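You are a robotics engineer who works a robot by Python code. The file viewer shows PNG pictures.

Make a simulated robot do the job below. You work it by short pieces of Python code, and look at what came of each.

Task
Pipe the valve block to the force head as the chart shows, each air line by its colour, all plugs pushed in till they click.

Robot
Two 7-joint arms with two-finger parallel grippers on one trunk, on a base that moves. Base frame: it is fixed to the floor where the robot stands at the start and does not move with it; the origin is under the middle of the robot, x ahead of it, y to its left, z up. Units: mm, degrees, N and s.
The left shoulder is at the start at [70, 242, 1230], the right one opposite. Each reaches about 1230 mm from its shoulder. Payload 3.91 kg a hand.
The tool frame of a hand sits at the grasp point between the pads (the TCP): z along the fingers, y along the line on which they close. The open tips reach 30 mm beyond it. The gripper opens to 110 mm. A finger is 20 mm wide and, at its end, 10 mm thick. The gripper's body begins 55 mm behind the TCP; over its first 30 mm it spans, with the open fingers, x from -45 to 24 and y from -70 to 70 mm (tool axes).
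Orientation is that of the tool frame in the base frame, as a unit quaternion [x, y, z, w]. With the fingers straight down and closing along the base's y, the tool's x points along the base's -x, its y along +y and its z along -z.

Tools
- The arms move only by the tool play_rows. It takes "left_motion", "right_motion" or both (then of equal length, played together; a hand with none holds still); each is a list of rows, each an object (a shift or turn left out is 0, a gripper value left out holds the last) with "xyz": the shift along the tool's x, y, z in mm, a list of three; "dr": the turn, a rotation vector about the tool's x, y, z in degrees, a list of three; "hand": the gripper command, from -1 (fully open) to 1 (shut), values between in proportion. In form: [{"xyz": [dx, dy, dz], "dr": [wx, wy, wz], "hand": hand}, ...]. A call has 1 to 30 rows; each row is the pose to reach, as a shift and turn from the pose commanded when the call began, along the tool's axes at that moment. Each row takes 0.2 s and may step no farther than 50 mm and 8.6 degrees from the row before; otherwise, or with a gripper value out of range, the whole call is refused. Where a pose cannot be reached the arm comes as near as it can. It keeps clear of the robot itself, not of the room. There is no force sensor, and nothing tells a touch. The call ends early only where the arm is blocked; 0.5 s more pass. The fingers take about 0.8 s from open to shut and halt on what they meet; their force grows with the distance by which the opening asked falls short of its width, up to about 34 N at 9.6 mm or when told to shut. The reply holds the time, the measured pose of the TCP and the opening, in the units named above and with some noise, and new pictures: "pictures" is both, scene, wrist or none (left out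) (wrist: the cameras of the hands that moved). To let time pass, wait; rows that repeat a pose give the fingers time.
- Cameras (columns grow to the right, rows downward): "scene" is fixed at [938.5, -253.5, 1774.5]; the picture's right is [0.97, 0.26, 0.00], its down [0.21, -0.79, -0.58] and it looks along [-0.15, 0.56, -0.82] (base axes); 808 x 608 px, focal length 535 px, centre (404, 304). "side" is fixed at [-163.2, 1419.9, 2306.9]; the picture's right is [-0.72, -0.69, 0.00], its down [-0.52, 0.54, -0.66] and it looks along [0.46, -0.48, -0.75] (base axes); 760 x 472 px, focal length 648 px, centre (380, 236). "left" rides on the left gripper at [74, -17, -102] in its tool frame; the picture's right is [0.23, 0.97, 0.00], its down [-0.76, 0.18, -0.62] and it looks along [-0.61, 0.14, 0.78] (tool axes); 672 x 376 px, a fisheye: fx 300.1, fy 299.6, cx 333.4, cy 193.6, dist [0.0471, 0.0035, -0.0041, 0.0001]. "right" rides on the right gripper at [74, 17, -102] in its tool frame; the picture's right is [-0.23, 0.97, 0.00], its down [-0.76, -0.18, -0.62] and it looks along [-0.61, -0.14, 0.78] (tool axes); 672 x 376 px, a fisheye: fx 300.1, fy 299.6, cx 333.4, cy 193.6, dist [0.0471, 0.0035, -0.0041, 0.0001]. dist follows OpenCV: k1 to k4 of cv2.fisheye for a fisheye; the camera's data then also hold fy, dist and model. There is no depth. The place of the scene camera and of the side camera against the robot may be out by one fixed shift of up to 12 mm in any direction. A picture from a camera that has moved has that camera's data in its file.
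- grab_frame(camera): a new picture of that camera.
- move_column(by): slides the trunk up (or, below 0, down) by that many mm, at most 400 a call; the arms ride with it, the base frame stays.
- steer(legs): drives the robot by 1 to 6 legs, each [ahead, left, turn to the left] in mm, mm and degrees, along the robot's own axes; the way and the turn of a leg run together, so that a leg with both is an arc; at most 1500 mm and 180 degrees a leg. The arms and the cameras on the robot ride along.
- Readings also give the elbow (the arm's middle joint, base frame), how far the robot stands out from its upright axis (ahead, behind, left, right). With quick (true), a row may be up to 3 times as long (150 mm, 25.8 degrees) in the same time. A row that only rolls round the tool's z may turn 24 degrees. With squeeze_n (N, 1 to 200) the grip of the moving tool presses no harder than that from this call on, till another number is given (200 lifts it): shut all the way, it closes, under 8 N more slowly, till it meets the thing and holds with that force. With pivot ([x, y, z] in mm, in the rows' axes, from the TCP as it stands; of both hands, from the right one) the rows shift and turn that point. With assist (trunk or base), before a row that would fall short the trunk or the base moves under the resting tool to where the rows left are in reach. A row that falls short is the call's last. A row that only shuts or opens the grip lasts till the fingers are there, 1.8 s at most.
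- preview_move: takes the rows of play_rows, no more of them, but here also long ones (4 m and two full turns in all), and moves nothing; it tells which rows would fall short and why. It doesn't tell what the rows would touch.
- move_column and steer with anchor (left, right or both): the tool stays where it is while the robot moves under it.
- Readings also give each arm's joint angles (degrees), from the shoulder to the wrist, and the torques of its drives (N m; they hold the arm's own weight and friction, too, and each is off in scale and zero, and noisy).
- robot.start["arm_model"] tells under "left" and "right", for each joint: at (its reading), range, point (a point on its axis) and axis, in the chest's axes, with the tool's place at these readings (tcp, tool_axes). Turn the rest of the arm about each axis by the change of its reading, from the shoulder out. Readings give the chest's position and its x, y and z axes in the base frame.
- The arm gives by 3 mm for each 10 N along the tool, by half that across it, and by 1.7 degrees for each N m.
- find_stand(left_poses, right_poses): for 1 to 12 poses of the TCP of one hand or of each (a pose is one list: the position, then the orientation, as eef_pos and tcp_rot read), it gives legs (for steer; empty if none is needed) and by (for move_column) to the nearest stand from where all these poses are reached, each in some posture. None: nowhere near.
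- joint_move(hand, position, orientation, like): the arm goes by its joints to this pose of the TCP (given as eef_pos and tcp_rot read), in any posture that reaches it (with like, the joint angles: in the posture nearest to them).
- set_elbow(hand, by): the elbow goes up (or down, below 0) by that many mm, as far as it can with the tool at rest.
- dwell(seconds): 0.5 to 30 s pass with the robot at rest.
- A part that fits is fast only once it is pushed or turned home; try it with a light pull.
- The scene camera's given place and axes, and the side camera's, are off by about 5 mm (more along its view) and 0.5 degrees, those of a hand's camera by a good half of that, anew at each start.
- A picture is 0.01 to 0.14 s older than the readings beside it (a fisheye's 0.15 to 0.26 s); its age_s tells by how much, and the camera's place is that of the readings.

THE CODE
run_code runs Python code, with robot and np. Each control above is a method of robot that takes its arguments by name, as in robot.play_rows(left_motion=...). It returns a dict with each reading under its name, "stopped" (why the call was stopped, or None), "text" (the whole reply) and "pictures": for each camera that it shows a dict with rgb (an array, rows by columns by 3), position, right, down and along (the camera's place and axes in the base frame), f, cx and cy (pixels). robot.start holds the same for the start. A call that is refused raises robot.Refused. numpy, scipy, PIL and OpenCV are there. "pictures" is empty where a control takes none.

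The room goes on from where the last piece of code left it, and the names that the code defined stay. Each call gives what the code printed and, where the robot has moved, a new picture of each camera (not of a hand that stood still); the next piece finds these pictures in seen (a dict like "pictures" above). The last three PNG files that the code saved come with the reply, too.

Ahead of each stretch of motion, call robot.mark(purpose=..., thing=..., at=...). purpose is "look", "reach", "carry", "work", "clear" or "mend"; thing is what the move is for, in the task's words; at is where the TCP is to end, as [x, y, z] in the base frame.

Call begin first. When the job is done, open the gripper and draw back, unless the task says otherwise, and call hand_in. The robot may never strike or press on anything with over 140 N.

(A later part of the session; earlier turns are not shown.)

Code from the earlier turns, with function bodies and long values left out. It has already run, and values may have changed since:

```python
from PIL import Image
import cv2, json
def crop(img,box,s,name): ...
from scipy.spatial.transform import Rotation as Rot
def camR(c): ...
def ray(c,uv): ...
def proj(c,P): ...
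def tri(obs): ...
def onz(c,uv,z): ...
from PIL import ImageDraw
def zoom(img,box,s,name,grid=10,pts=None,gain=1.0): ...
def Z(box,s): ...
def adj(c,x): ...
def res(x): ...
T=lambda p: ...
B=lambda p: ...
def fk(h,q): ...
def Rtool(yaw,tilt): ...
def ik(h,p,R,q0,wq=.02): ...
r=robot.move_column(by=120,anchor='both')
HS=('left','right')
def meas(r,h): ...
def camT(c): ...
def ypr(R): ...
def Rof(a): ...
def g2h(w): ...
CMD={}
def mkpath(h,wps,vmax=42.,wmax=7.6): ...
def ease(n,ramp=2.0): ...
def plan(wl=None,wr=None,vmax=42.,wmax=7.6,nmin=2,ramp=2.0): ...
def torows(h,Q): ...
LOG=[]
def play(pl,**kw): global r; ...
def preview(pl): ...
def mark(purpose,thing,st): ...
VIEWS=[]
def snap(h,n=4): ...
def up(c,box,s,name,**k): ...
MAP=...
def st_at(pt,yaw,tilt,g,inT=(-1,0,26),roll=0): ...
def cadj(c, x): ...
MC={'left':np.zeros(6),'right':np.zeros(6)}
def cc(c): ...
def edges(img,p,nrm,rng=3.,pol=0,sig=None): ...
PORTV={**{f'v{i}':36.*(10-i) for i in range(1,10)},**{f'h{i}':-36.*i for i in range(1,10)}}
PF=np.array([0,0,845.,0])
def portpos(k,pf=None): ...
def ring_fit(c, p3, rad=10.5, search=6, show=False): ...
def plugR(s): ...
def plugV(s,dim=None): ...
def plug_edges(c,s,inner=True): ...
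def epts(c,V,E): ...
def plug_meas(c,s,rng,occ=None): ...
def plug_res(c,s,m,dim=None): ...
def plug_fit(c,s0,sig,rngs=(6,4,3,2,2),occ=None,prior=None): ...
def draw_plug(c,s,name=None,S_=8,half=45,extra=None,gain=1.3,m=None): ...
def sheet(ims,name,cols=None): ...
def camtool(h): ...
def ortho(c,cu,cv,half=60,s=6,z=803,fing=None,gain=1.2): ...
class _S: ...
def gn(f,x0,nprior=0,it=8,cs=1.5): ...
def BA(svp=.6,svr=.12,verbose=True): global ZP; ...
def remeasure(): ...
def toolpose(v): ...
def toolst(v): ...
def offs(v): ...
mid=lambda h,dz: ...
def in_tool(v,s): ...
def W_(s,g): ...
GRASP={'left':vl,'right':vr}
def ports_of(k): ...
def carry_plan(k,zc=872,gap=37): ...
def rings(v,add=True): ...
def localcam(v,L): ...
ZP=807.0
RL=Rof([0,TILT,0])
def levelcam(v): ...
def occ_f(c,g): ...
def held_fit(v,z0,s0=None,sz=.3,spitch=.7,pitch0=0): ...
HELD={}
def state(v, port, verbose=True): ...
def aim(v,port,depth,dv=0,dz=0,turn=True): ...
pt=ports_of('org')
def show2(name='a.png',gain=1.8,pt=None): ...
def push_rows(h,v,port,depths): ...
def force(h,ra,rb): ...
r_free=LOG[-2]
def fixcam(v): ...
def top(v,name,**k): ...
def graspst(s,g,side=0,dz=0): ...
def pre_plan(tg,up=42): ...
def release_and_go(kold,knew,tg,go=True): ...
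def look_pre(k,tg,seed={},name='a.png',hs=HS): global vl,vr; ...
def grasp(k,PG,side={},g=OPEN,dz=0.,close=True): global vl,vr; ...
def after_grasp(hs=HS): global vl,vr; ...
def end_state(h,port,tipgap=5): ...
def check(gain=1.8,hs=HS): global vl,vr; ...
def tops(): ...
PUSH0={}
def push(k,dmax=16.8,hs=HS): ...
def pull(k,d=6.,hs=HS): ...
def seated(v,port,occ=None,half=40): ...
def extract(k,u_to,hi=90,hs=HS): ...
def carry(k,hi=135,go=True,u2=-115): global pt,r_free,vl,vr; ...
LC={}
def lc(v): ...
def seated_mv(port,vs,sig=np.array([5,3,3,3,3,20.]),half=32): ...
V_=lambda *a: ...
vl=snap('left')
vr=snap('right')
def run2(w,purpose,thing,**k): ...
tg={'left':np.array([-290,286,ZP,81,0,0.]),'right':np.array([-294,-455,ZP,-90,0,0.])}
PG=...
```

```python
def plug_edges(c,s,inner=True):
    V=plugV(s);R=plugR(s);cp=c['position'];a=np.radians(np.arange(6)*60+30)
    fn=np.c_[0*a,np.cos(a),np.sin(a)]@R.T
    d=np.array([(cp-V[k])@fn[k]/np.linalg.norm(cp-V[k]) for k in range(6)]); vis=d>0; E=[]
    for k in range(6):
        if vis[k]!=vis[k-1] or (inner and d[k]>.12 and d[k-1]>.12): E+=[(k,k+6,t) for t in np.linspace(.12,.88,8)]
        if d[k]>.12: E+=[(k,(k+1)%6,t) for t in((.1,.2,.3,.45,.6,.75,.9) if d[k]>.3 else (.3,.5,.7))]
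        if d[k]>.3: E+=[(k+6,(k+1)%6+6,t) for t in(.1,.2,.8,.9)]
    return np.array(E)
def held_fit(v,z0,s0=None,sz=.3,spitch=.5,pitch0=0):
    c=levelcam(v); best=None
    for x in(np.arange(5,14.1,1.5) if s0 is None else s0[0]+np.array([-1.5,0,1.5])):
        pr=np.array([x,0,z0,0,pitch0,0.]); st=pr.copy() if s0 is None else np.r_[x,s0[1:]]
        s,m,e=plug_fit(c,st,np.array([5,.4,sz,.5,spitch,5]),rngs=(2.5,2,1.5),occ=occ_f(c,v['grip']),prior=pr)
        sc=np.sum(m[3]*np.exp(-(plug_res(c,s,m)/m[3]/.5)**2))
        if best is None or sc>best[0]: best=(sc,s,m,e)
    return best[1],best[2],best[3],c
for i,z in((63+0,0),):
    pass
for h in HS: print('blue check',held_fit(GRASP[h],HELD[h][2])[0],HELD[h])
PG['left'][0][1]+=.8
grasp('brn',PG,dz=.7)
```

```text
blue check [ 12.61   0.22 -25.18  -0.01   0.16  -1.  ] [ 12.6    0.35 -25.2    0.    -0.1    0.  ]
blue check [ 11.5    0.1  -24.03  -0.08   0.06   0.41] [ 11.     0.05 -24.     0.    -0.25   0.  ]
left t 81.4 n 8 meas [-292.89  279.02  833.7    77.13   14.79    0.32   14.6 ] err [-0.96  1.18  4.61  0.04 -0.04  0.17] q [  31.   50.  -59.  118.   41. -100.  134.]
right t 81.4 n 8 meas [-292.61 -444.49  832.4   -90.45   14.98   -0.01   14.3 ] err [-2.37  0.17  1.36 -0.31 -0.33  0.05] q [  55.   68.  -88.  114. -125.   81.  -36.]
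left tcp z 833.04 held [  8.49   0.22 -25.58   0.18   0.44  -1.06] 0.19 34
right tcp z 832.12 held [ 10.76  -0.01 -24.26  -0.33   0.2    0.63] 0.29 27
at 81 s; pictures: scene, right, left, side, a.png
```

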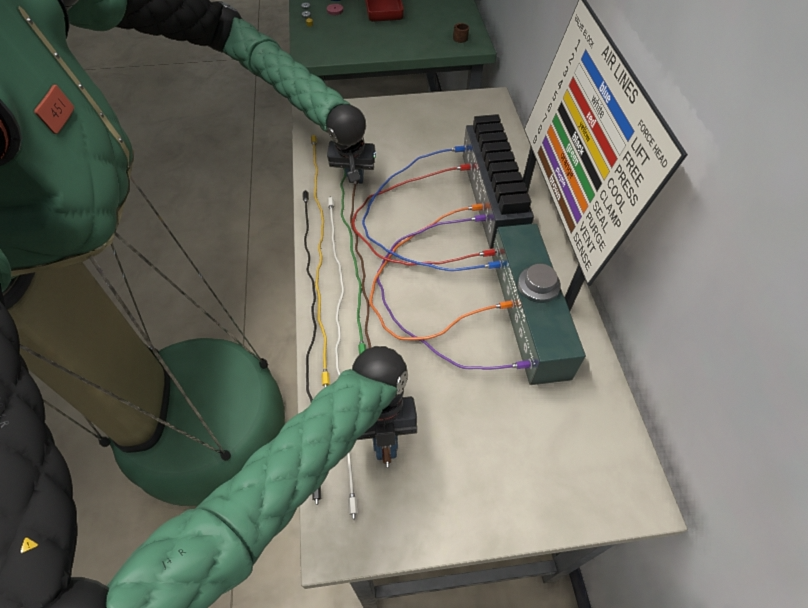

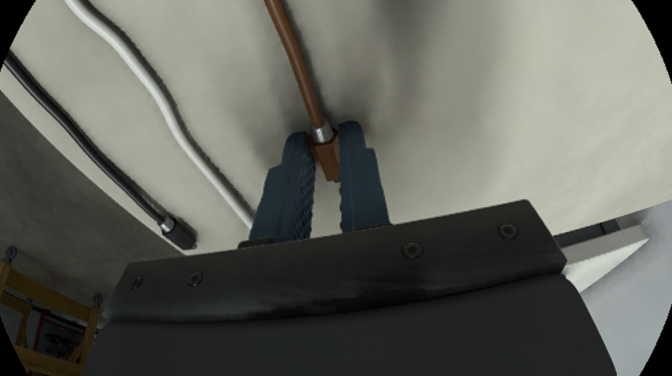

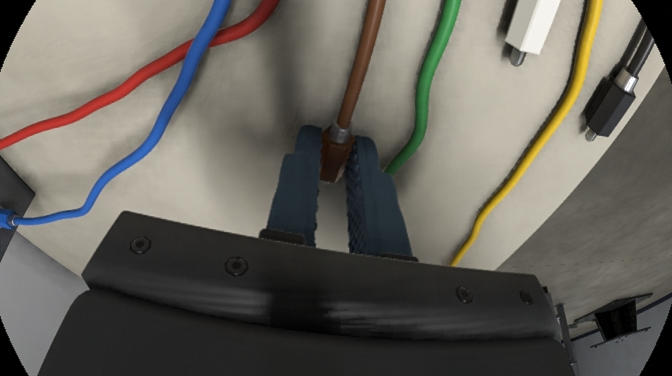

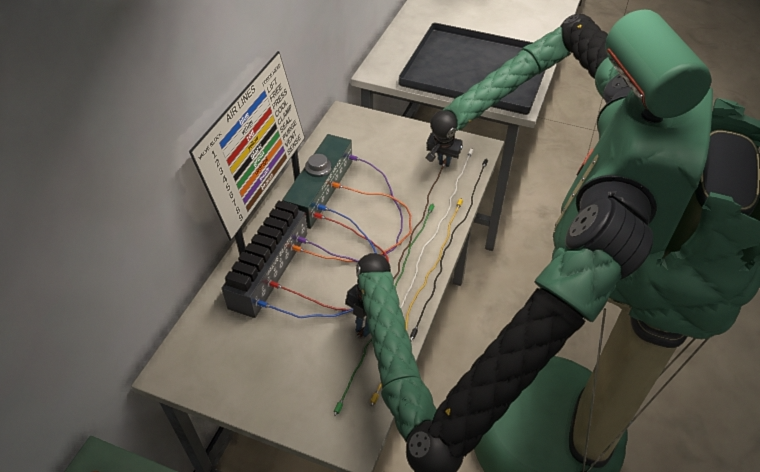

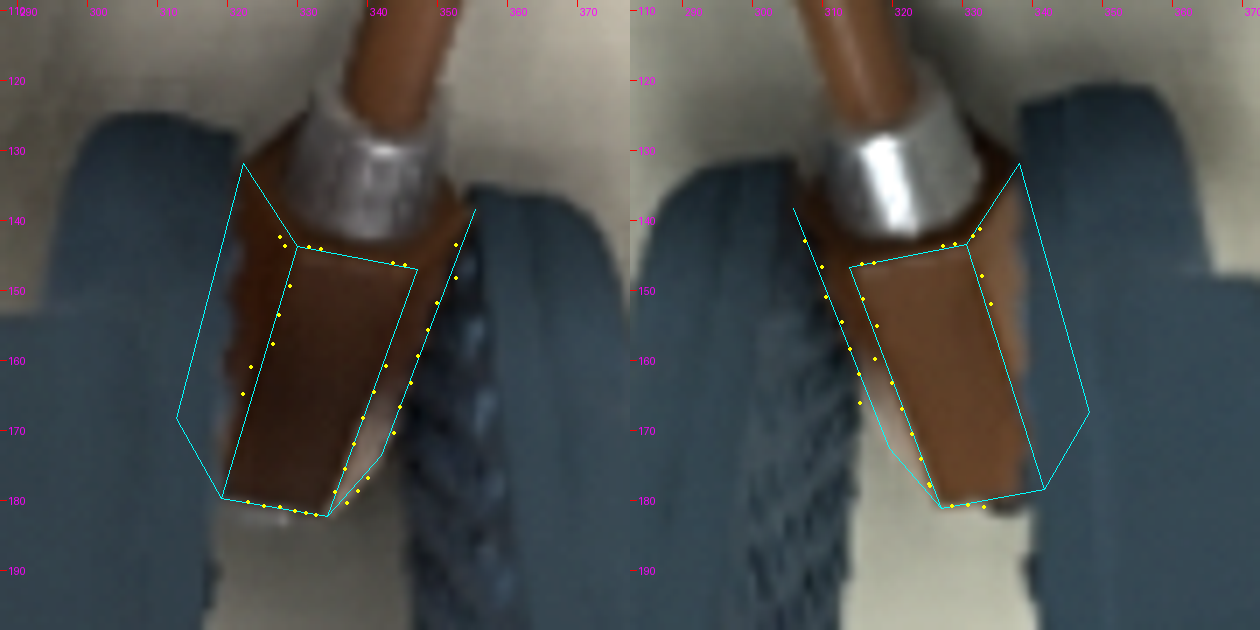

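```python
def carry(k,hi=135,go=True,u2=-115,back=None):
    global vl,vr,r_free,pt
    pt=ports_of(k); w={}; E={h:end_state(h,pt[h]) for h in HS}
    mid0=(CMD['left'][1]+CMD['right'][1])/2; mid1=(E['left'][1]+E['right'][1])/2
    h0=(CMD['left'][1]-CMD['right'][1])/2; h1=(E['left'][1]-E['right'][1])/2
    for h in HS:
        c=CMD[h]; e=E[h]; sg=1 if h=='left' else -1; L=[]
        if back is not None:
            L.append(c+[(back-c[0])*.3,0,28,0,0,0,0]); L.append(np.r_[back,c[1]-sg*2,c[2]+80,sg*84,c[4:]]); L.append(np.r_[back+20,c[1]-sg*6,c[2]+122,sg*82,c[4:]])
        elif c[2]<860: L.append(c+[3,-sg*3,60,-sg*1,0,0,0])
        w1=e.copy(); w1[0]=-235; w1[2]=831+hi; w1[1]=mid0+(mid1-mid0)*.45+sg*(h0-24); w1[3]=sg*72
        w2=e.copy(); w2[0]=u2; w2[2]=831+hi; w2[1]=mid0+(mid1-mid0)*.85+sg*(h0+(h1-h0)*.55); w2[3]=sg*38
        w3=e+[-20,sg*2,30,sg*3,0,0,0]
        w[h]=L+[w1,w2,w3,e]
    pl=plan(w['left'],w['right'],vmax=38,wmax=7.4,ramp=2.5)
    x=robot.preview_move(**{h+'_motion':torows(h,Q) for h,Q in pl.items()}); print(x['text'],len(pl['left']))
    print('span',np.array([np.linalg.norm(a[:3]-b[:3]) for a,b in zip(pl['left'],pl['right'])]).round())
    if 'every row is in reach' not in x['text'] or not go: return pl
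    mark('carry',f'{MAP[k][0]} air line to port {MAP[k][1]} and {MAP[k][3]}',E['right'])
    play(pl); r_free=r; check()
OFFP={'left':np.array([-.8,.3,3.,0.15,.25,0]),'right':np.array([-3.,-1.5,1.6,-.25,0,0])}
carry('brn',back=-345);tops()
```

```text
every row is in reach 20
span [723. 723. 721. 718. 713. 701. 689. 670. 637. 597. 554. 512. 472. 430. 388. 346. 309. 289. 286. 286.]
left t 85.9 n 20 meas [-34.18  36.52 872.7   -0.2   14.37  -0.13  14.6 ] err [-1.81  0.3   4.79  0.01  0.06 -0.13] q [ 60.  26. -77.  88.  50. -80.  60.]
right t 85.9 n 20 meas [ -34.43 -250.87  867.2     0.61   14.8     0.15   14.3 ] err [-2.47 -1.04 -0.76 -0.09  0.01  0.15] q [  68.   44.  -89.   92. -120.   66. -126.]
left v9 rings 6 res 0.07 tip [-5.94 -0.98  0.49] gap 15.94 yaw,pitch [-0.17 -0.37]
    home gap if centred 15.4 slip [ 0.07  0.13 -0.    0.17 -0.28  1.94] force [0. 0. 0.]
right h7 rings 3 res 0.05 tip [-5.52  0.89 -1.6 ] gap 15.52 yaw,pitch [ 0.16 -0.09]
    home gap if centred 17.28 slip [-0.23 -0.24  0.   -0.01 -0.1  -2.5 ] force [0. 0. 0.]
at 86 s; pictures: scene, right, left, side, a.png, b.png
```

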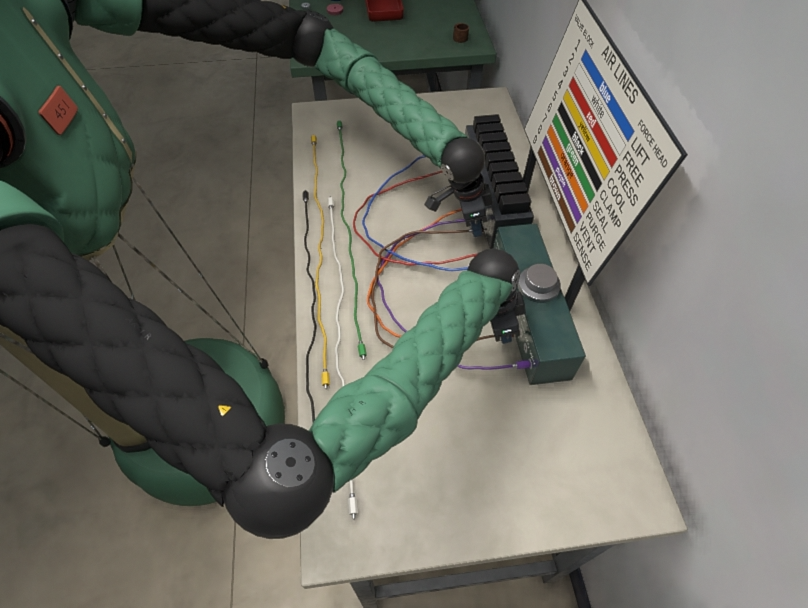

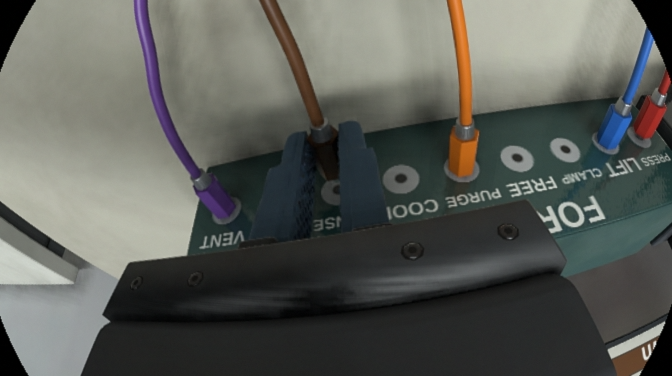

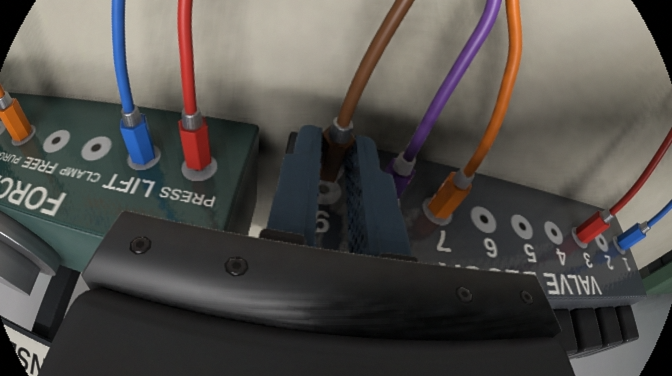

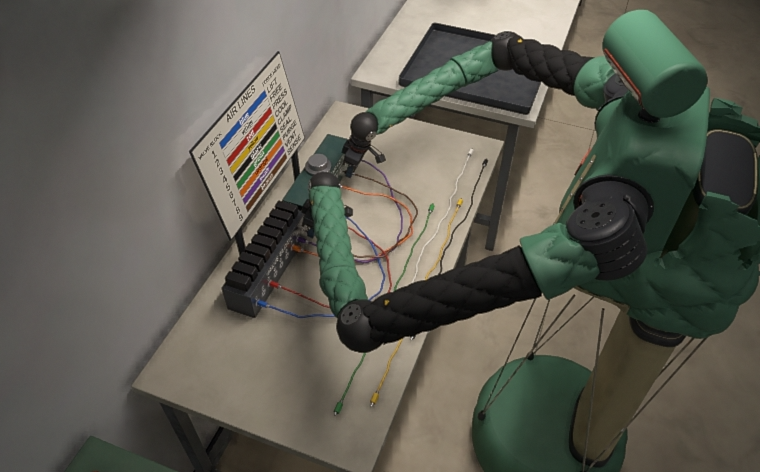

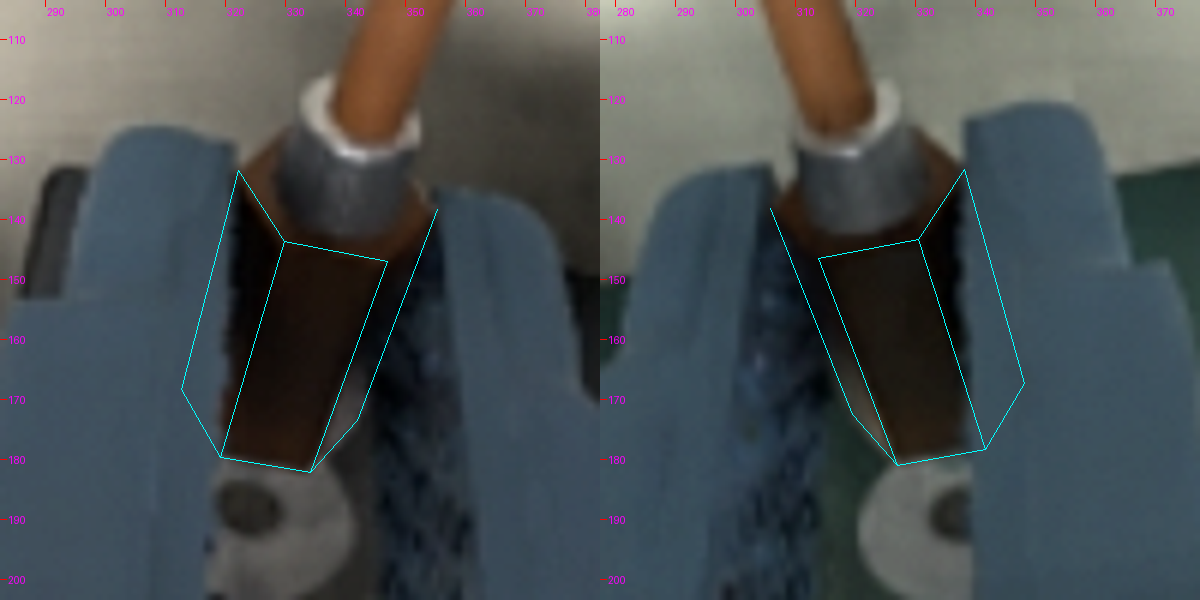

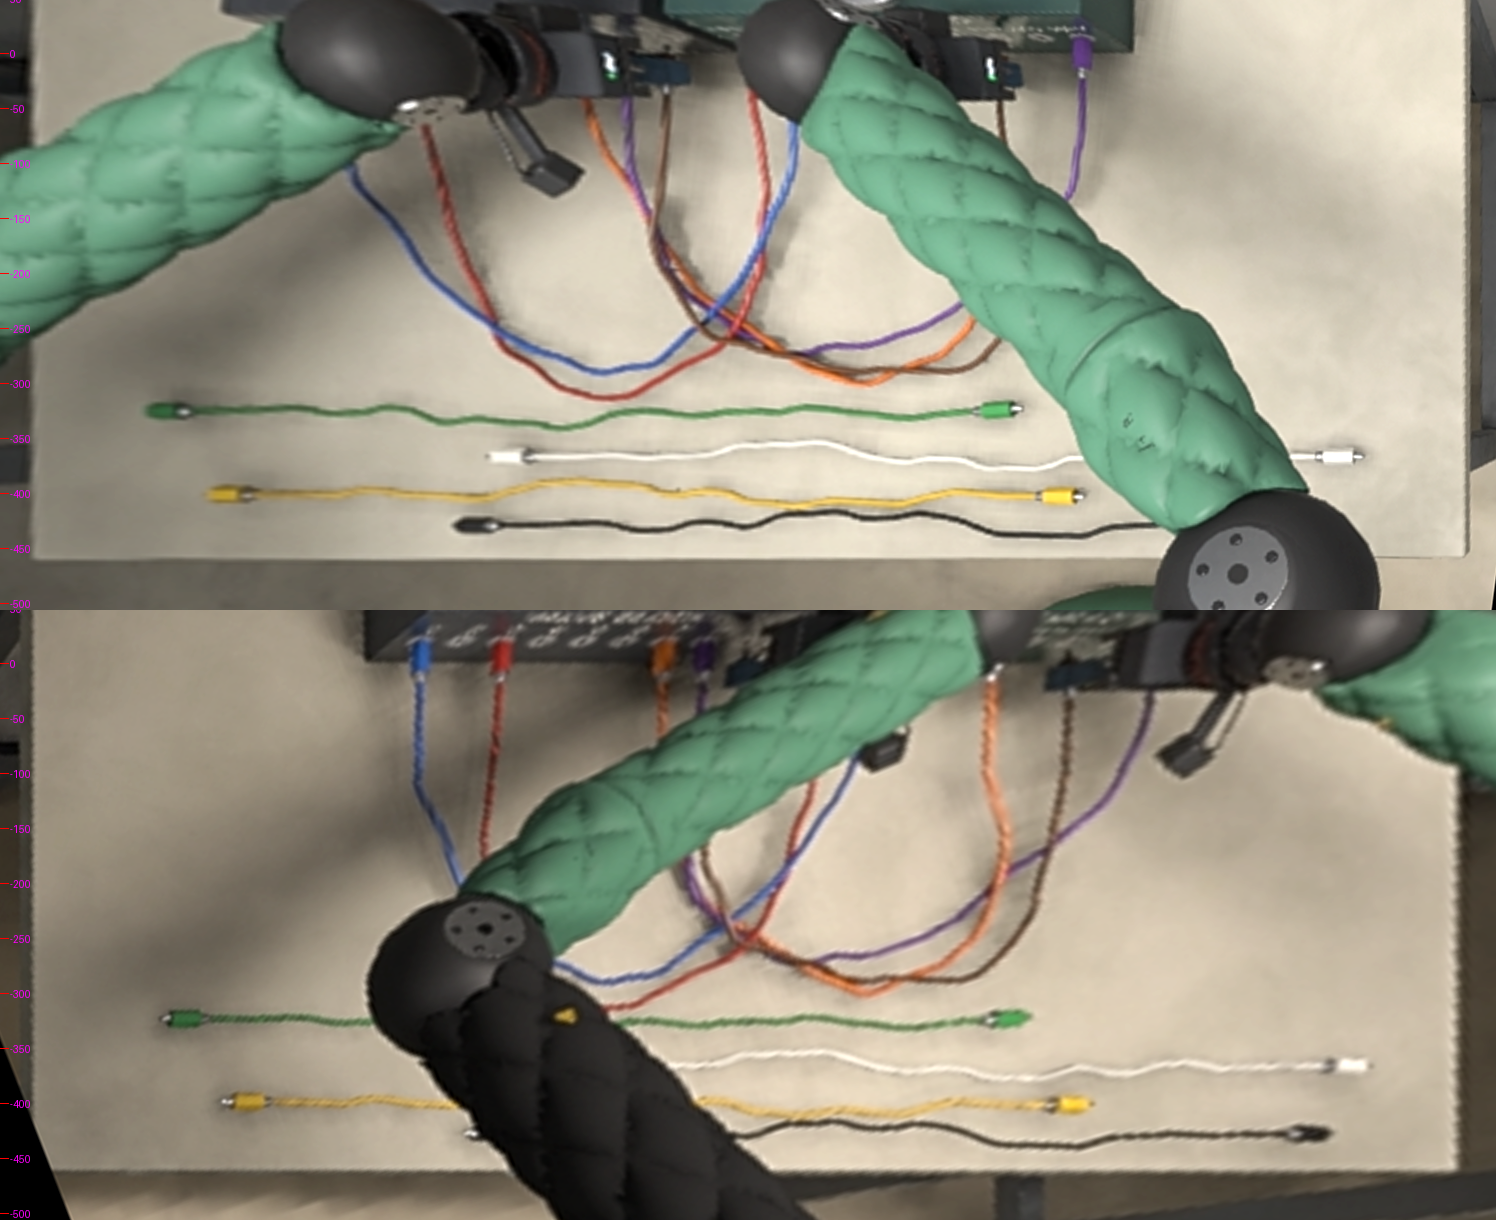

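```python
FILLED=set()
for k in('org','pur','red','blu'): FILLED|=set(ports_of(k).values())
def occmask(v,c,filled,held=True):
    M=np.zeros(v['rgb'].shape[:2],np.uint8); h=v['hand']; ct=cadj(camtool(h),MC[h])
    def hull(q): cv2.fillConvexPoly(M,cv2.convexHull(q.round().astype(np.int32)),1)
    an=np.linspace(0,2*np.pi,12,endpoint=False);e=np.c_[0*an,np.cos(an),np.sin(an)]
    for k in filled:
        p=portpos(k); hull(proj(c,np.r_[p+8.*e+[-1,0,-.5],p+8.3*e+[-28,0,-1]])); hull(proj(c,np.r_[p+5.5*e+[-26,0,-1],p+5.5*e+[-60,0,-4]]))
    g=v['grip']/2
    for sg in(-1,1):
        for z0,z1,t in((30,12,11),(14,-20,17),(-20,-56,23)):
            hull(proj(ct,[[x,sg*y,z] for x in(-10.5,10.5) for y in(g,g+t) for z in(z0,z1)]))
    ys=np.linspace(-72,72,20); q=proj(ct,np.c_[np.full(20,25),ys,np.full(20,-53)])
    cv2.fillPoly(M,[np.r_[q,[[q[-1][0]+20,376],[q[0][0]-20,376]]].round().astype(np.int32)],1)
    if held:
        lv=levelcam(v); hull(proj(lv,plugV(HELD[h]))); hull(proj(lv,HELD[h][:3]+np.r_[3*e+[13,0,0],3*e+[23,0,0]]))
    return cv2.dilate(M,np.ones((3,3),np.uint8))
def arccam(v,filled=None,held=True,show=None):
    filled=FILLED if filled is None else filled; h=v['hand']; x=np.zeros(6); H,Wd=v['rgb'].shape[:2]
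    an=np.linspace(0,2*np.pi,40,endpoint=False);e=np.c_[0*an,np.cos(an),np.sin(an)]
    for rg in(5,3.5,2,1.5,1.5):
        c=cadj(v,MC[h]+x); M=occmask(v,c,filled,held); P3=[];Q=[];N=[];K=[]
        for k in PORTV:
            for rad,sg in((10.3,1),)+(((3.2,-1),) if k not in filled and rg<=2 else ()):
                p=portpos(k)+rad*e; q=proj(c,p); t=np.roll(q,-1,0)-np.roll(q,1,0); n=np.c_[t[:,1],-t[:,0]]; n/=np.linalg.norm(n,axis=1)[:,None]; n*=np.sign(((q-q.mean(0))*n).sum(1))[:,None]*sg
                if sg<0: continue
                ok=(q[:,0]>20)&(q[:,0]<Wd-20)&(q[:,1]>5)&(q[:,1]<H-5)
                for o in(-1.5,0,1.5):
                    qi=np.clip((q+o*n).round().astype(int),0,[Wd-1,H-1]); ok&=M[qi[:,1],qi[:,0]]==0
                P3+=list(p[ok]);Q+=list(q[ok]);N+=list(n[ok]);K+=[k]*ok.sum()
        P3,Q,N,K=map(np.array,(P3,Q,N,K)); off,st=edges(v['rgb'],Q,N,rg,pol=-1); ok=st>8
        X=(Q+off[:,None]*N)[ok];P3=P3[ok];N=N[ok];K=K[ok]
        f=lambda x:np.r_[x/np.repeat([.8,.12],3),((proj(cadj(v,MC[h]+x),P3)-X)*N).sum(1)/.3]
        s=gn(f,x,nprior=6,cs=max(1,rg/1.5)); x=s.x
    c=cadj(v,MC[h]+x); ee=s.fun[6:]*.3
    if show:
        im=v['rgb'].astype(float)*1.4; im[M>0]*=.6; im=Image.fromarray(np.clip(im,0,255).astype(np.uint8)).crop((0,70,672,280)).resize((672*2,420),Image.BICUBIC);d=ImageDraw.Draw(im)
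        for q,z in zip((X-[0,70]+.5)*2,ee): d.point([*q],fill=(0,255,0) if abs(z)<.5 else (255,0,255))
        show.append(im)
    return c,x,ee,K
def state(v,port,verbose=True,filled=None):
    h=v['hand']; c,x,e,K=arccam(v,filled); ct=cadj(camtool(h),MC[h]); LC[v['id']]=c
    R=camR(c).T@camR(ct); p=c['position']-R@ct['position']
    s=HELD[h]; Rw=R@RL.T; ax=Rw@plugR(s)[:,0]; ctr=p+Rw@s[:3]
    Rp=Rot.from_euler('z',PF[3],degrees=True).as_matrix()
    tip=Rp.T@(ctr+23*ax-portpos(port)); a=Rp.T@ax; ang=np.degrees([a[1],a[2]])
    if verbose: print(h,port,'rings',len(set(K)),'pts',len(e),'res',round(float(np.median(np.abs(e))),2),'tip',tip,'yaw,pitch',ang)
    return tip,ang,Rw@(s[:3])+23*ax
L=[None]
for h,v in zip(HS,(vl,vr)):
    state(v,pt[h]); print(arccam(v,show=L)[1])
sheet(L[1:],'a.png',1)
```

```text
left v9 rings 13 pts 323 res 0.06 tip [-5.96 -1.05  0.49] yaw,pitch [-0.15 -0.31]
[-0.85 -0.22 -0.59  0.07  0.01  0.04]
right h7 rings 8 pts 181 res 0.06 tip [-5.51  0.89 -1.56] yaw,pitch [ 0.2  -0.05]
[ 0.4  -0.61 -0.89  0.01 -0.11  0.1 ]
at 86 s; pictures: a.png
```

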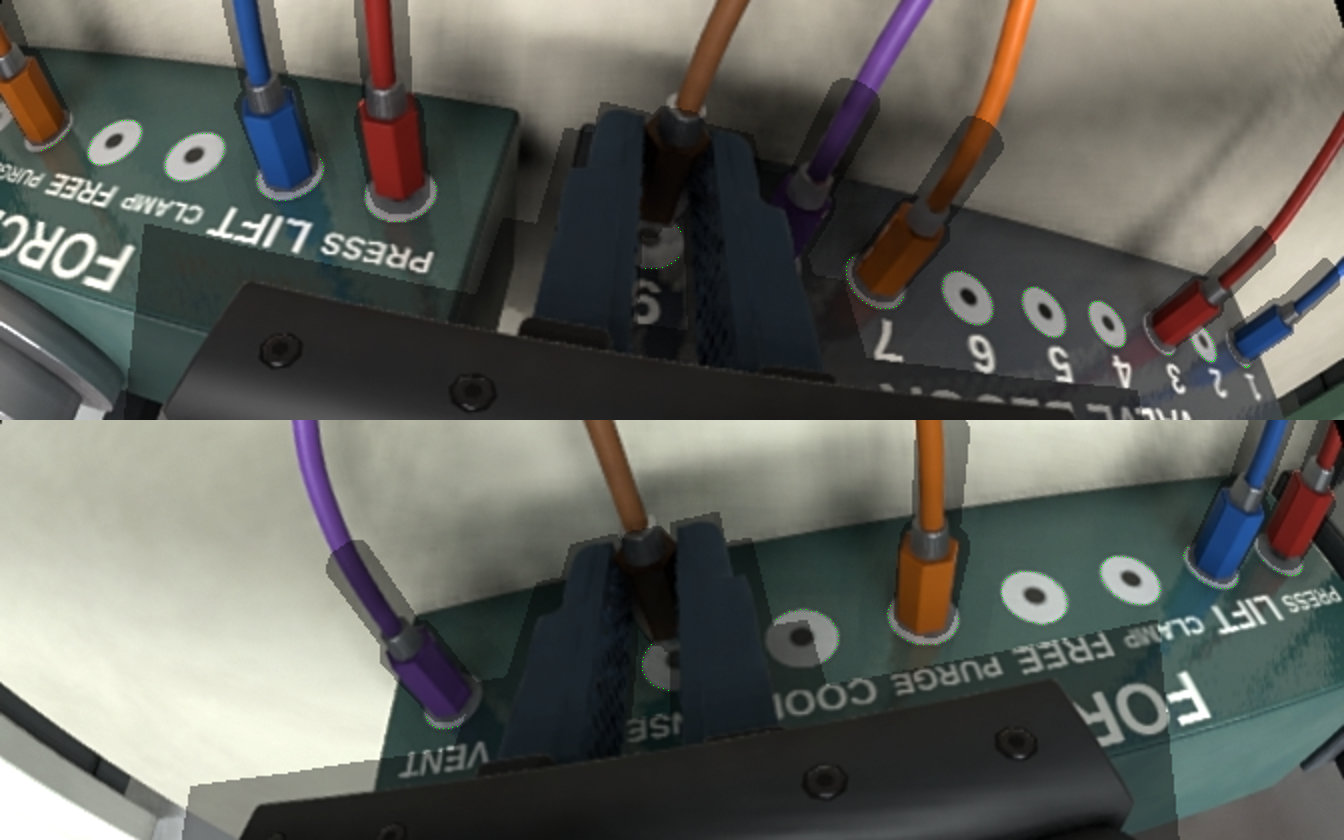

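```python
for v in VIEWS[55:]:
    if v['hand'] in HS and v['cmd'][0]>-60: print(v['id'],v['hand'],v['cmd'][:4])
def seated1(v,port,half=32):
    c=lc(v);best=None
    for gp in(0,1.5,3):
        pr=np.r_[portpos(port)+[-13-gp,0,-.5],PF[3],1,0]
        s,m,e=plug_fit(c,pr,np.array([5,.4,.2,2,1.5,10]),rngs=(2.5,2,1.5))
        sc=np.sum(m[3]*np.exp(-(plug_res(c,s,m)/m[3]/.5)**2))
        if best is None or sc>best[0]: best=(sc,s,m,e)
    sc,s,m,e=best;f=s[:3]-portpos(port)+13*plugR(s)[:,0];print(v['id'],port,'front',f,s[3:],'score',round(sc,1),round(e,2))
    return draw_plug(c,s,S_=6,half=half,gain=1.4)
ims=[seated1(vl,p) for p in('h1','h2','v7','v3')]+[seated1(vr,p) for p in('h1','h2','h5','h9')]
sheet(ims,'a.png',4)
```

```text
55 left [ -6.77 253.24 866.57  -0.35]
56 right [ -5.06 -33.72 867.72   0.51]
57 left [-20.33 253.24 866.57  -0.35]
58 right [-20.56 -33.72 867.72   0.51]
71 left [-37.11 324.16 867.64   0.07]
72 right [-32.97 -69.34 868.32   0.37]
75 left [-15.32 324.88 867.98  -0.17]
76 right [-11.46 -69.31 867.77   0.62]
77 left [-27.02 324.88 867.98  -0.17]
78 right [-23.16 -69.31 867.77   0.62]
85 left [-32.38  36.22 867.91  -0.21]
86 right [ -31.97 -249.83  867.96    0.7 ]
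85 h1 front [-4.86 -0.25 -0.51] [-0.38  0.   -1.44] score 29.5 0.16
85 h2 front [-0.91 -0.02  0.12] [ 1.11  2.34 -3.36] score 29.7 0.2
85 v7 front [-2.05 -0.31 -0.15] [ 0.41  1.71 -1.71] score 32.4 0.15
85 v3 front [-2.26 -0.42 -0.09] [-1.5  1.9  1. ] score 47.0 0.22
86 h1 front [-5.37 -0.41 -0.07] [ 0.38  2.76 -0.27] score 42.0 0.16
86 h2 front [-0.89 -0.29 -0.01] [-1.02  2.09 -1.21] score 37.6 0.29
86 h5 front [-0.85 -0.35 -0.1 ] [1.45 2.08 2.65] score 38.6 0.11
86 h9 front [-1.31 -0.01 -0.15] [ 0.72  1.3  -1.42] score 26.3 0.1
at 86 s; pictures: a.png
```

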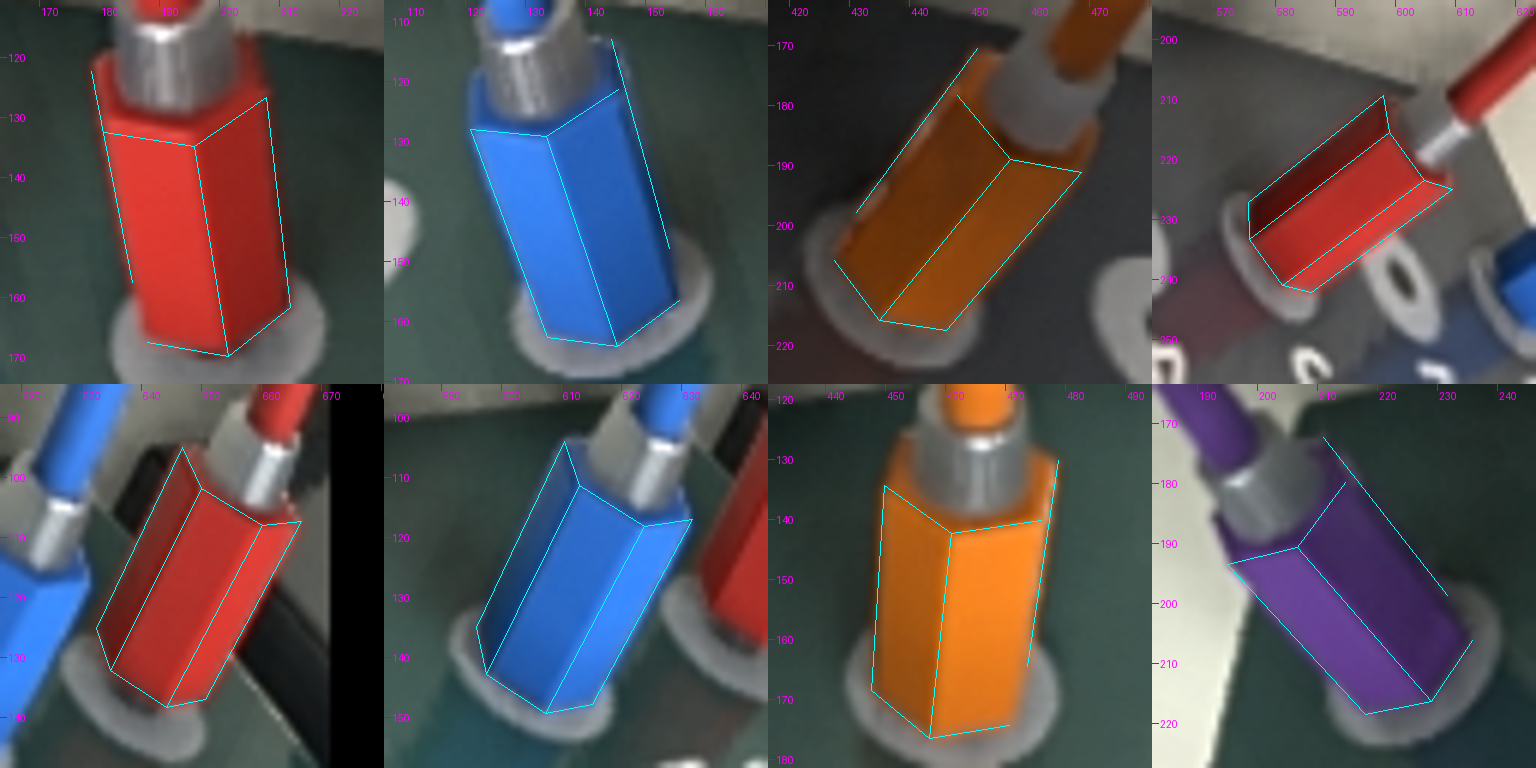

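```python
F0={'v7','v8','h5','h9','v3','h1'}
for i in(71,72,75,76,77,78): LC[i]=localcam(VIEWS[i],rings(VIEWS[i]))[0]
ims=[seated1(VIEWS[i],'h1') for i in(72,78)]+[seated1(VIEWS[i],'v3') for i in(71,77)]+[seated1(VIEWS[i],p) for i in(72,) for p in('v7','v8')]+[seated1(VIEWS[85],'v1')]
sheet(ims,'a.png',4)
sc=[v for v in VIEWS if v['hand']=='scene']; print([v['id'] for v in sc])
sheet([zoom(v['rgb'],(470,235,510,275),8,None,gain=1.3) for v in sc[-9:]],'b.png',5)
for x in LOG[-22:]: print(x['t'],[ (np.r_[meas(x,h)[0]].round(1).tolist(),x[h+'_grip_width']) for h in HS])
```

```text
72 h1 front [-5.09  0.03 -0.52] [ 1.31 -0.13  1.29] score 23.7 0.18
78 h1 front [-5.54  0.04 -0.16] [1.1  1.38 1.4 ] score 24.8 0.26
71 v3 front [-2.45  0.24  0.05] [ 0.34  2.53 -2.11] score 35.9 0.15
77 v3 front [-2.43  0.27  0.09] [ 0.38  2.72 -2.01] score 34.3 0.22
72 v7 front [-2.28 -0.05  0.09] [-0.01  2.52 -1.52] score 43.0 0.18
72 v8 front [-2.11 -0.49  0.22] [-0.98  3.34  0.55] score 33.8 0.23
85 v1 front [-2.22  0.03 -0.08] [-1.34  0.6  -0.88] score 34.7 0.18
[24, 32, 38, 43, 48, 51, 59, 63, 70, 73, 79, 87]
39.8 [([-19.7, 73.5, 869.8], 14.1), ([-17.6, -323.5, 869.8], 14.6)]
40.3 [([-20.5, 71.8, 868.0], 14.1), ([-19.5, -323.0, 870.0], 14.6)]
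41.7 [([-25.9, 72.6, 868.8], 24.4), ([-22.3, -322.8, 870.5], 24.6)]
46.1 [([-262.1, 462.6, 874.8], 24.4), ([-259.0, -261.5, 874.9], 24.6)]
48.0 [([-261.1, 461.9, 832.1], 14.5), ([-258.5, -263.3, 831.4], 14.5)]
50.0 [([-332.2, 456.0, 922.0], 14.5), ([-331.6, -258.5, 922.8], 14.5)]
53.6 [([-33.7, 252.1, 870.7], 14.5), ([-32.2, -33.6, 869.2], 14.5)]
55.3 [([-18.8, 252.8, 871.3], 14.5), ([-18.4, -34.3, 869.5], 14.5)]
56.0 [([-16.1, 252.4, 870.5], 14.6), ([-16.2, -35.5, 870.1], 14.6)]
56.8 [([-16.7, 252.8, 870.1], 14.5), ([-19.1, -35.6, 869.2], 14.5)]
57.8 [([-21.2, 251.8, 867.5], 24.6), ([-22.5, -35.3, 869.6], 24.3)]
61.3 [([-226.2, 526.1, 875.2], 24.6), ([-244.3, -234.9, 875.6], 24.3)]
63.4 [([-226.0, 526.5, 832.8], 24.6), ([-254.4, -196.0, 831.7], 24.3)]
64.8 [([-225.8, 526.5, 832.9], 14.3), ([-257.9, -186.2, 831.8], 14.6)]
67.1 [([-359.9, 487.4, 932.0], 14.3), ([-364.6, -227.5, 932.5], 14.6)]
71.0 [([-37.2, 324.0, 871.3], 14.3), ([-36.8, -70.5, 871.8], 14.6)]
72.6 [([-22.2, 324.0, 870.4], 14.3), ([-20.1, -72.0, 870.4], 14.6)]
73.5 [([-22.3, 325.4, 870.6], 14.3), ([-21.9, -71.3, 869.1], 14.6)]
74.9 [([-27.2, 324.8, 871.2], 24.6), ([-25.3, -72.1, 870.7], 24.8)]
79.3 [([-291.7, 276.8, 874.0], 24.6), ([-294.3, -446.6, 874.1], 24.8)]
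81.4 [([-292.9, 279.0, 833.7], 14.6), ([-292.6, -444.5, 832.4], 14.3)]
85.9 [([-34.2, 36.5, 872.7], 14.6), ([-34.4, -250.9, 867.2], 14.3)]
at 86 s; pictures: a.png, b.png
```

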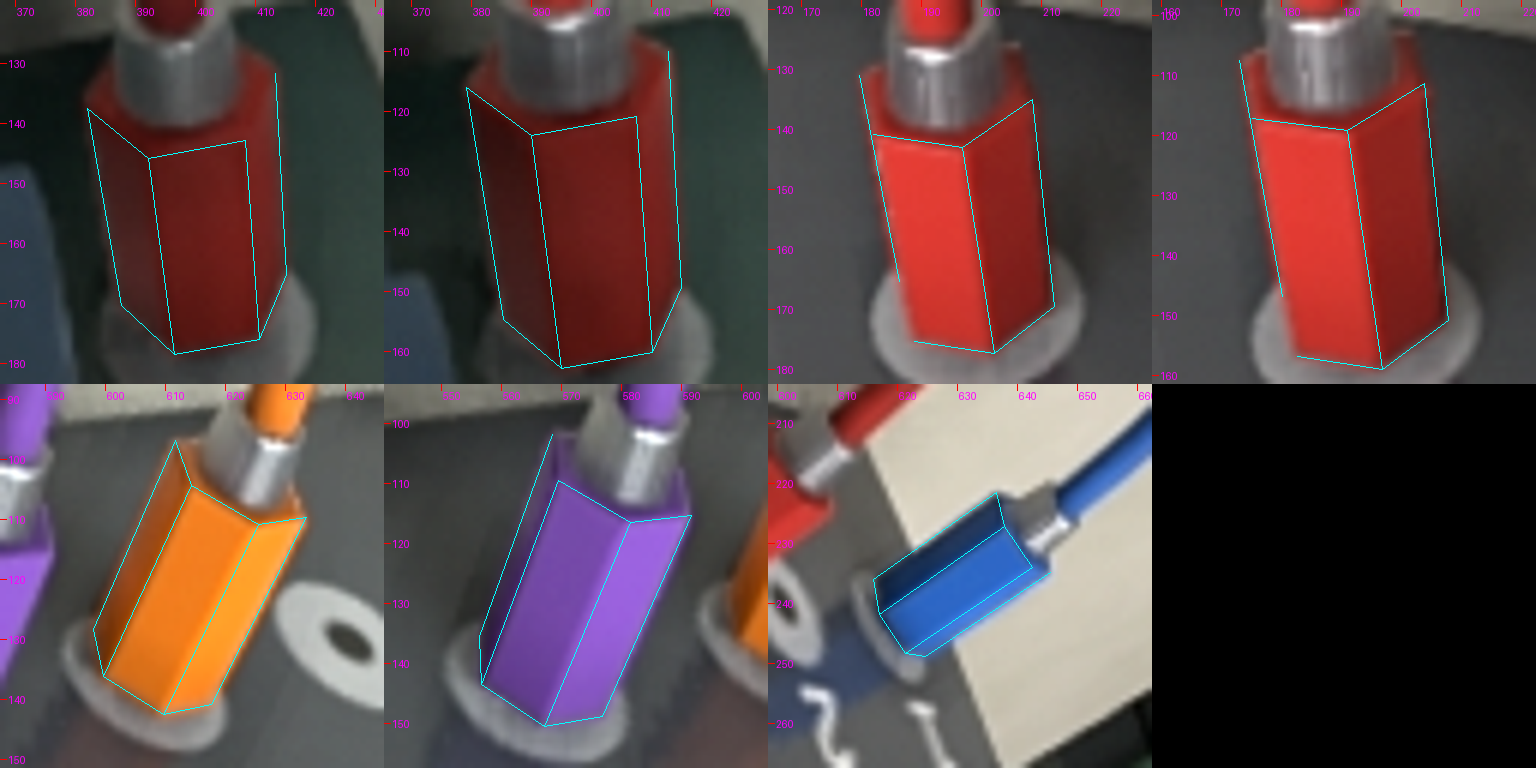

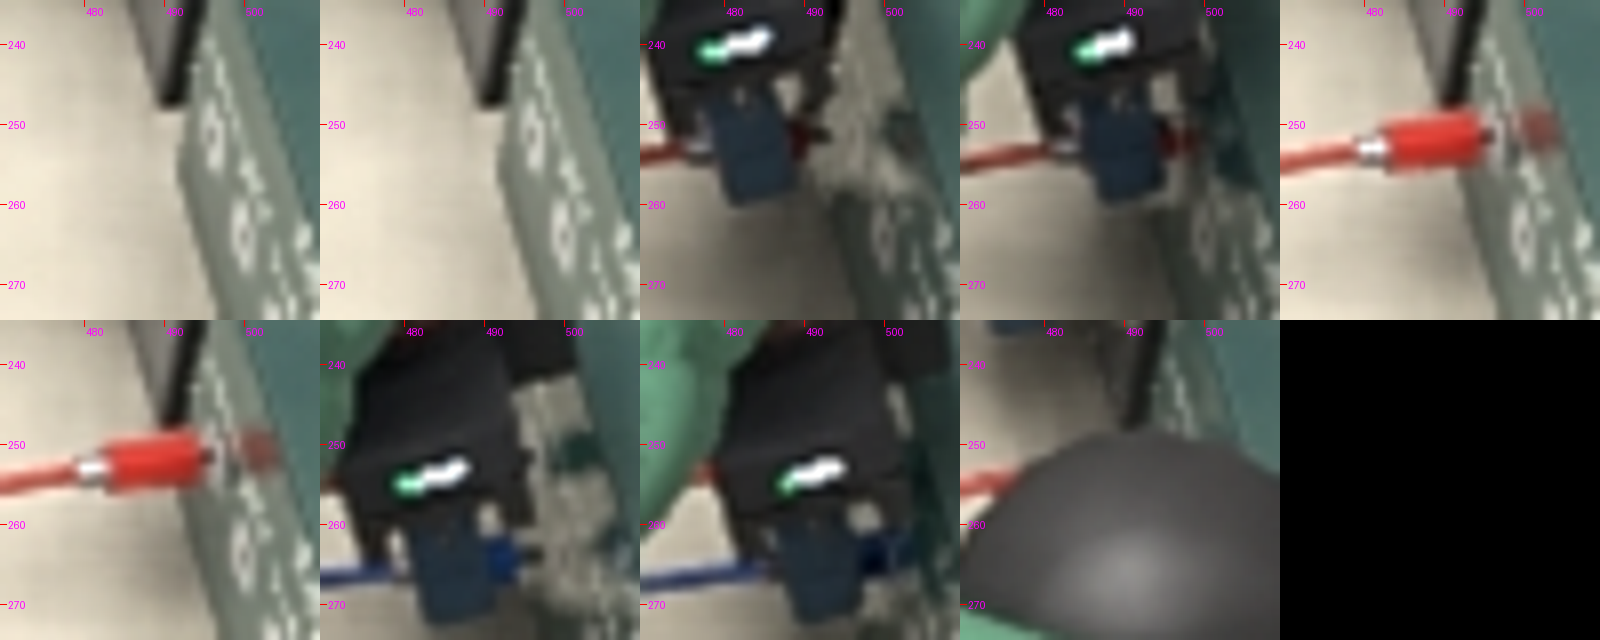

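```python
pl={}
for h,v in zip(HS,(vl,vr)):
    n=aim(v,pt[h],0); PUSH0[h]=n.copy(); pl[h]=np.array([n+[d,0,0,0,0,0,0] for d in(-3,0,3.5,6.5)])
mark('work','push the brown plugs in till they click',pl['right'][-1]+[9,0,0,0,0,0,0])
play(pl); check()
pl={h:np.array([PUSH0[h]+[d,0,0,0,max(0,d-10)*.06,0,0] for d in(10,13.5,16.3)]) for h in HS}
play(pl); check()
```

```text
left v9 rings 13 pts 323 res 0.06 tip [-5.96 -1.05  0.49] yaw,pitch [-0.15 -0.31]
right h7 rings 8 pts 181 res 0.06 tip [-5.51  0.89 -1.56] yaw,pitch [ 0.2  -0.05]
left t 87.4 n 4 meas [-23.07  35.94 870.6   -0.34  14.42   0.12  14.6 ] err [-3.01 -1.24  3.35 -0.29 -0.21  0.12] q [ 60.  26. -77.  86.  51. -79.  59.]
right t 87.4 n 4 meas [ -24.42 -251.    870.2     0.83   13.99    0.17   14.3 ] err [-4.44 -0.39  0.71  0.33 -0.85  0.17] q [  68.   44.  -89.   90. -118.   66. -128.]
left v9 rings 12 pts 317 res 0.06 tip [ 3.36  0.14 -0.  ] yaw,pitch [-0.1  -0.16]
    home gap if centred 6.64 slip [ 0.27 -0.03 -0.02  0.12 -0.28  0.43] force [ 7.7   0.44 -0.26]
right h7 rings 8 pts 181 res 0.07 tip [ 3.25 -0.13  0.28] yaw,pitch [ 0.23 -0.66]
    home gap if centred 6.44 slip [-1.99 -0.22  0.06  0.39  0.15 -1.55] force [ 9.16 -2.15  2.28]
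left t 88.2 n 3 meas [-18.24  37.41 871.5    0.15  14.17  -0.01  14.6 ] err [-7.98  0.23  4.25  0.21 -0.83 -0.01] q [ 60.  25. -77.  85.  51. -79.  59.]
right t 88.2 n 3 meas [ -18.88 -251.44  870.2     0.35   14.1     0.21   14.3 ] err [-8.7  -0.84  0.71 -0.15 -1.12  0.21] q [  68.   43.  -89.   89. -118.   66. -128.]
left v9 rings 14 pts 320 res 0.06 tip [ 9.67  0.16 -0.02] yaw,pitch [-0.11 -0.4 ]
    home gap if centred 0.35 slip [ 0.24 -0.05 -0.01  0.08 -0.24  0.49] force [24.15  1.74 -1.68]
right h7 rings 9 pts 194 res 0.07 tip [ 9.91 -0.16  0.17] yaw,pitch [ 0.07 -0.59]
    home gap if centred -0.1 slip [ 0.29 -0.09 -0.    0.23 -0.09 -0.36] force [18.2  -2.66  3.23]
at 88 s; pictures: scene, right, left, side, a.png
```

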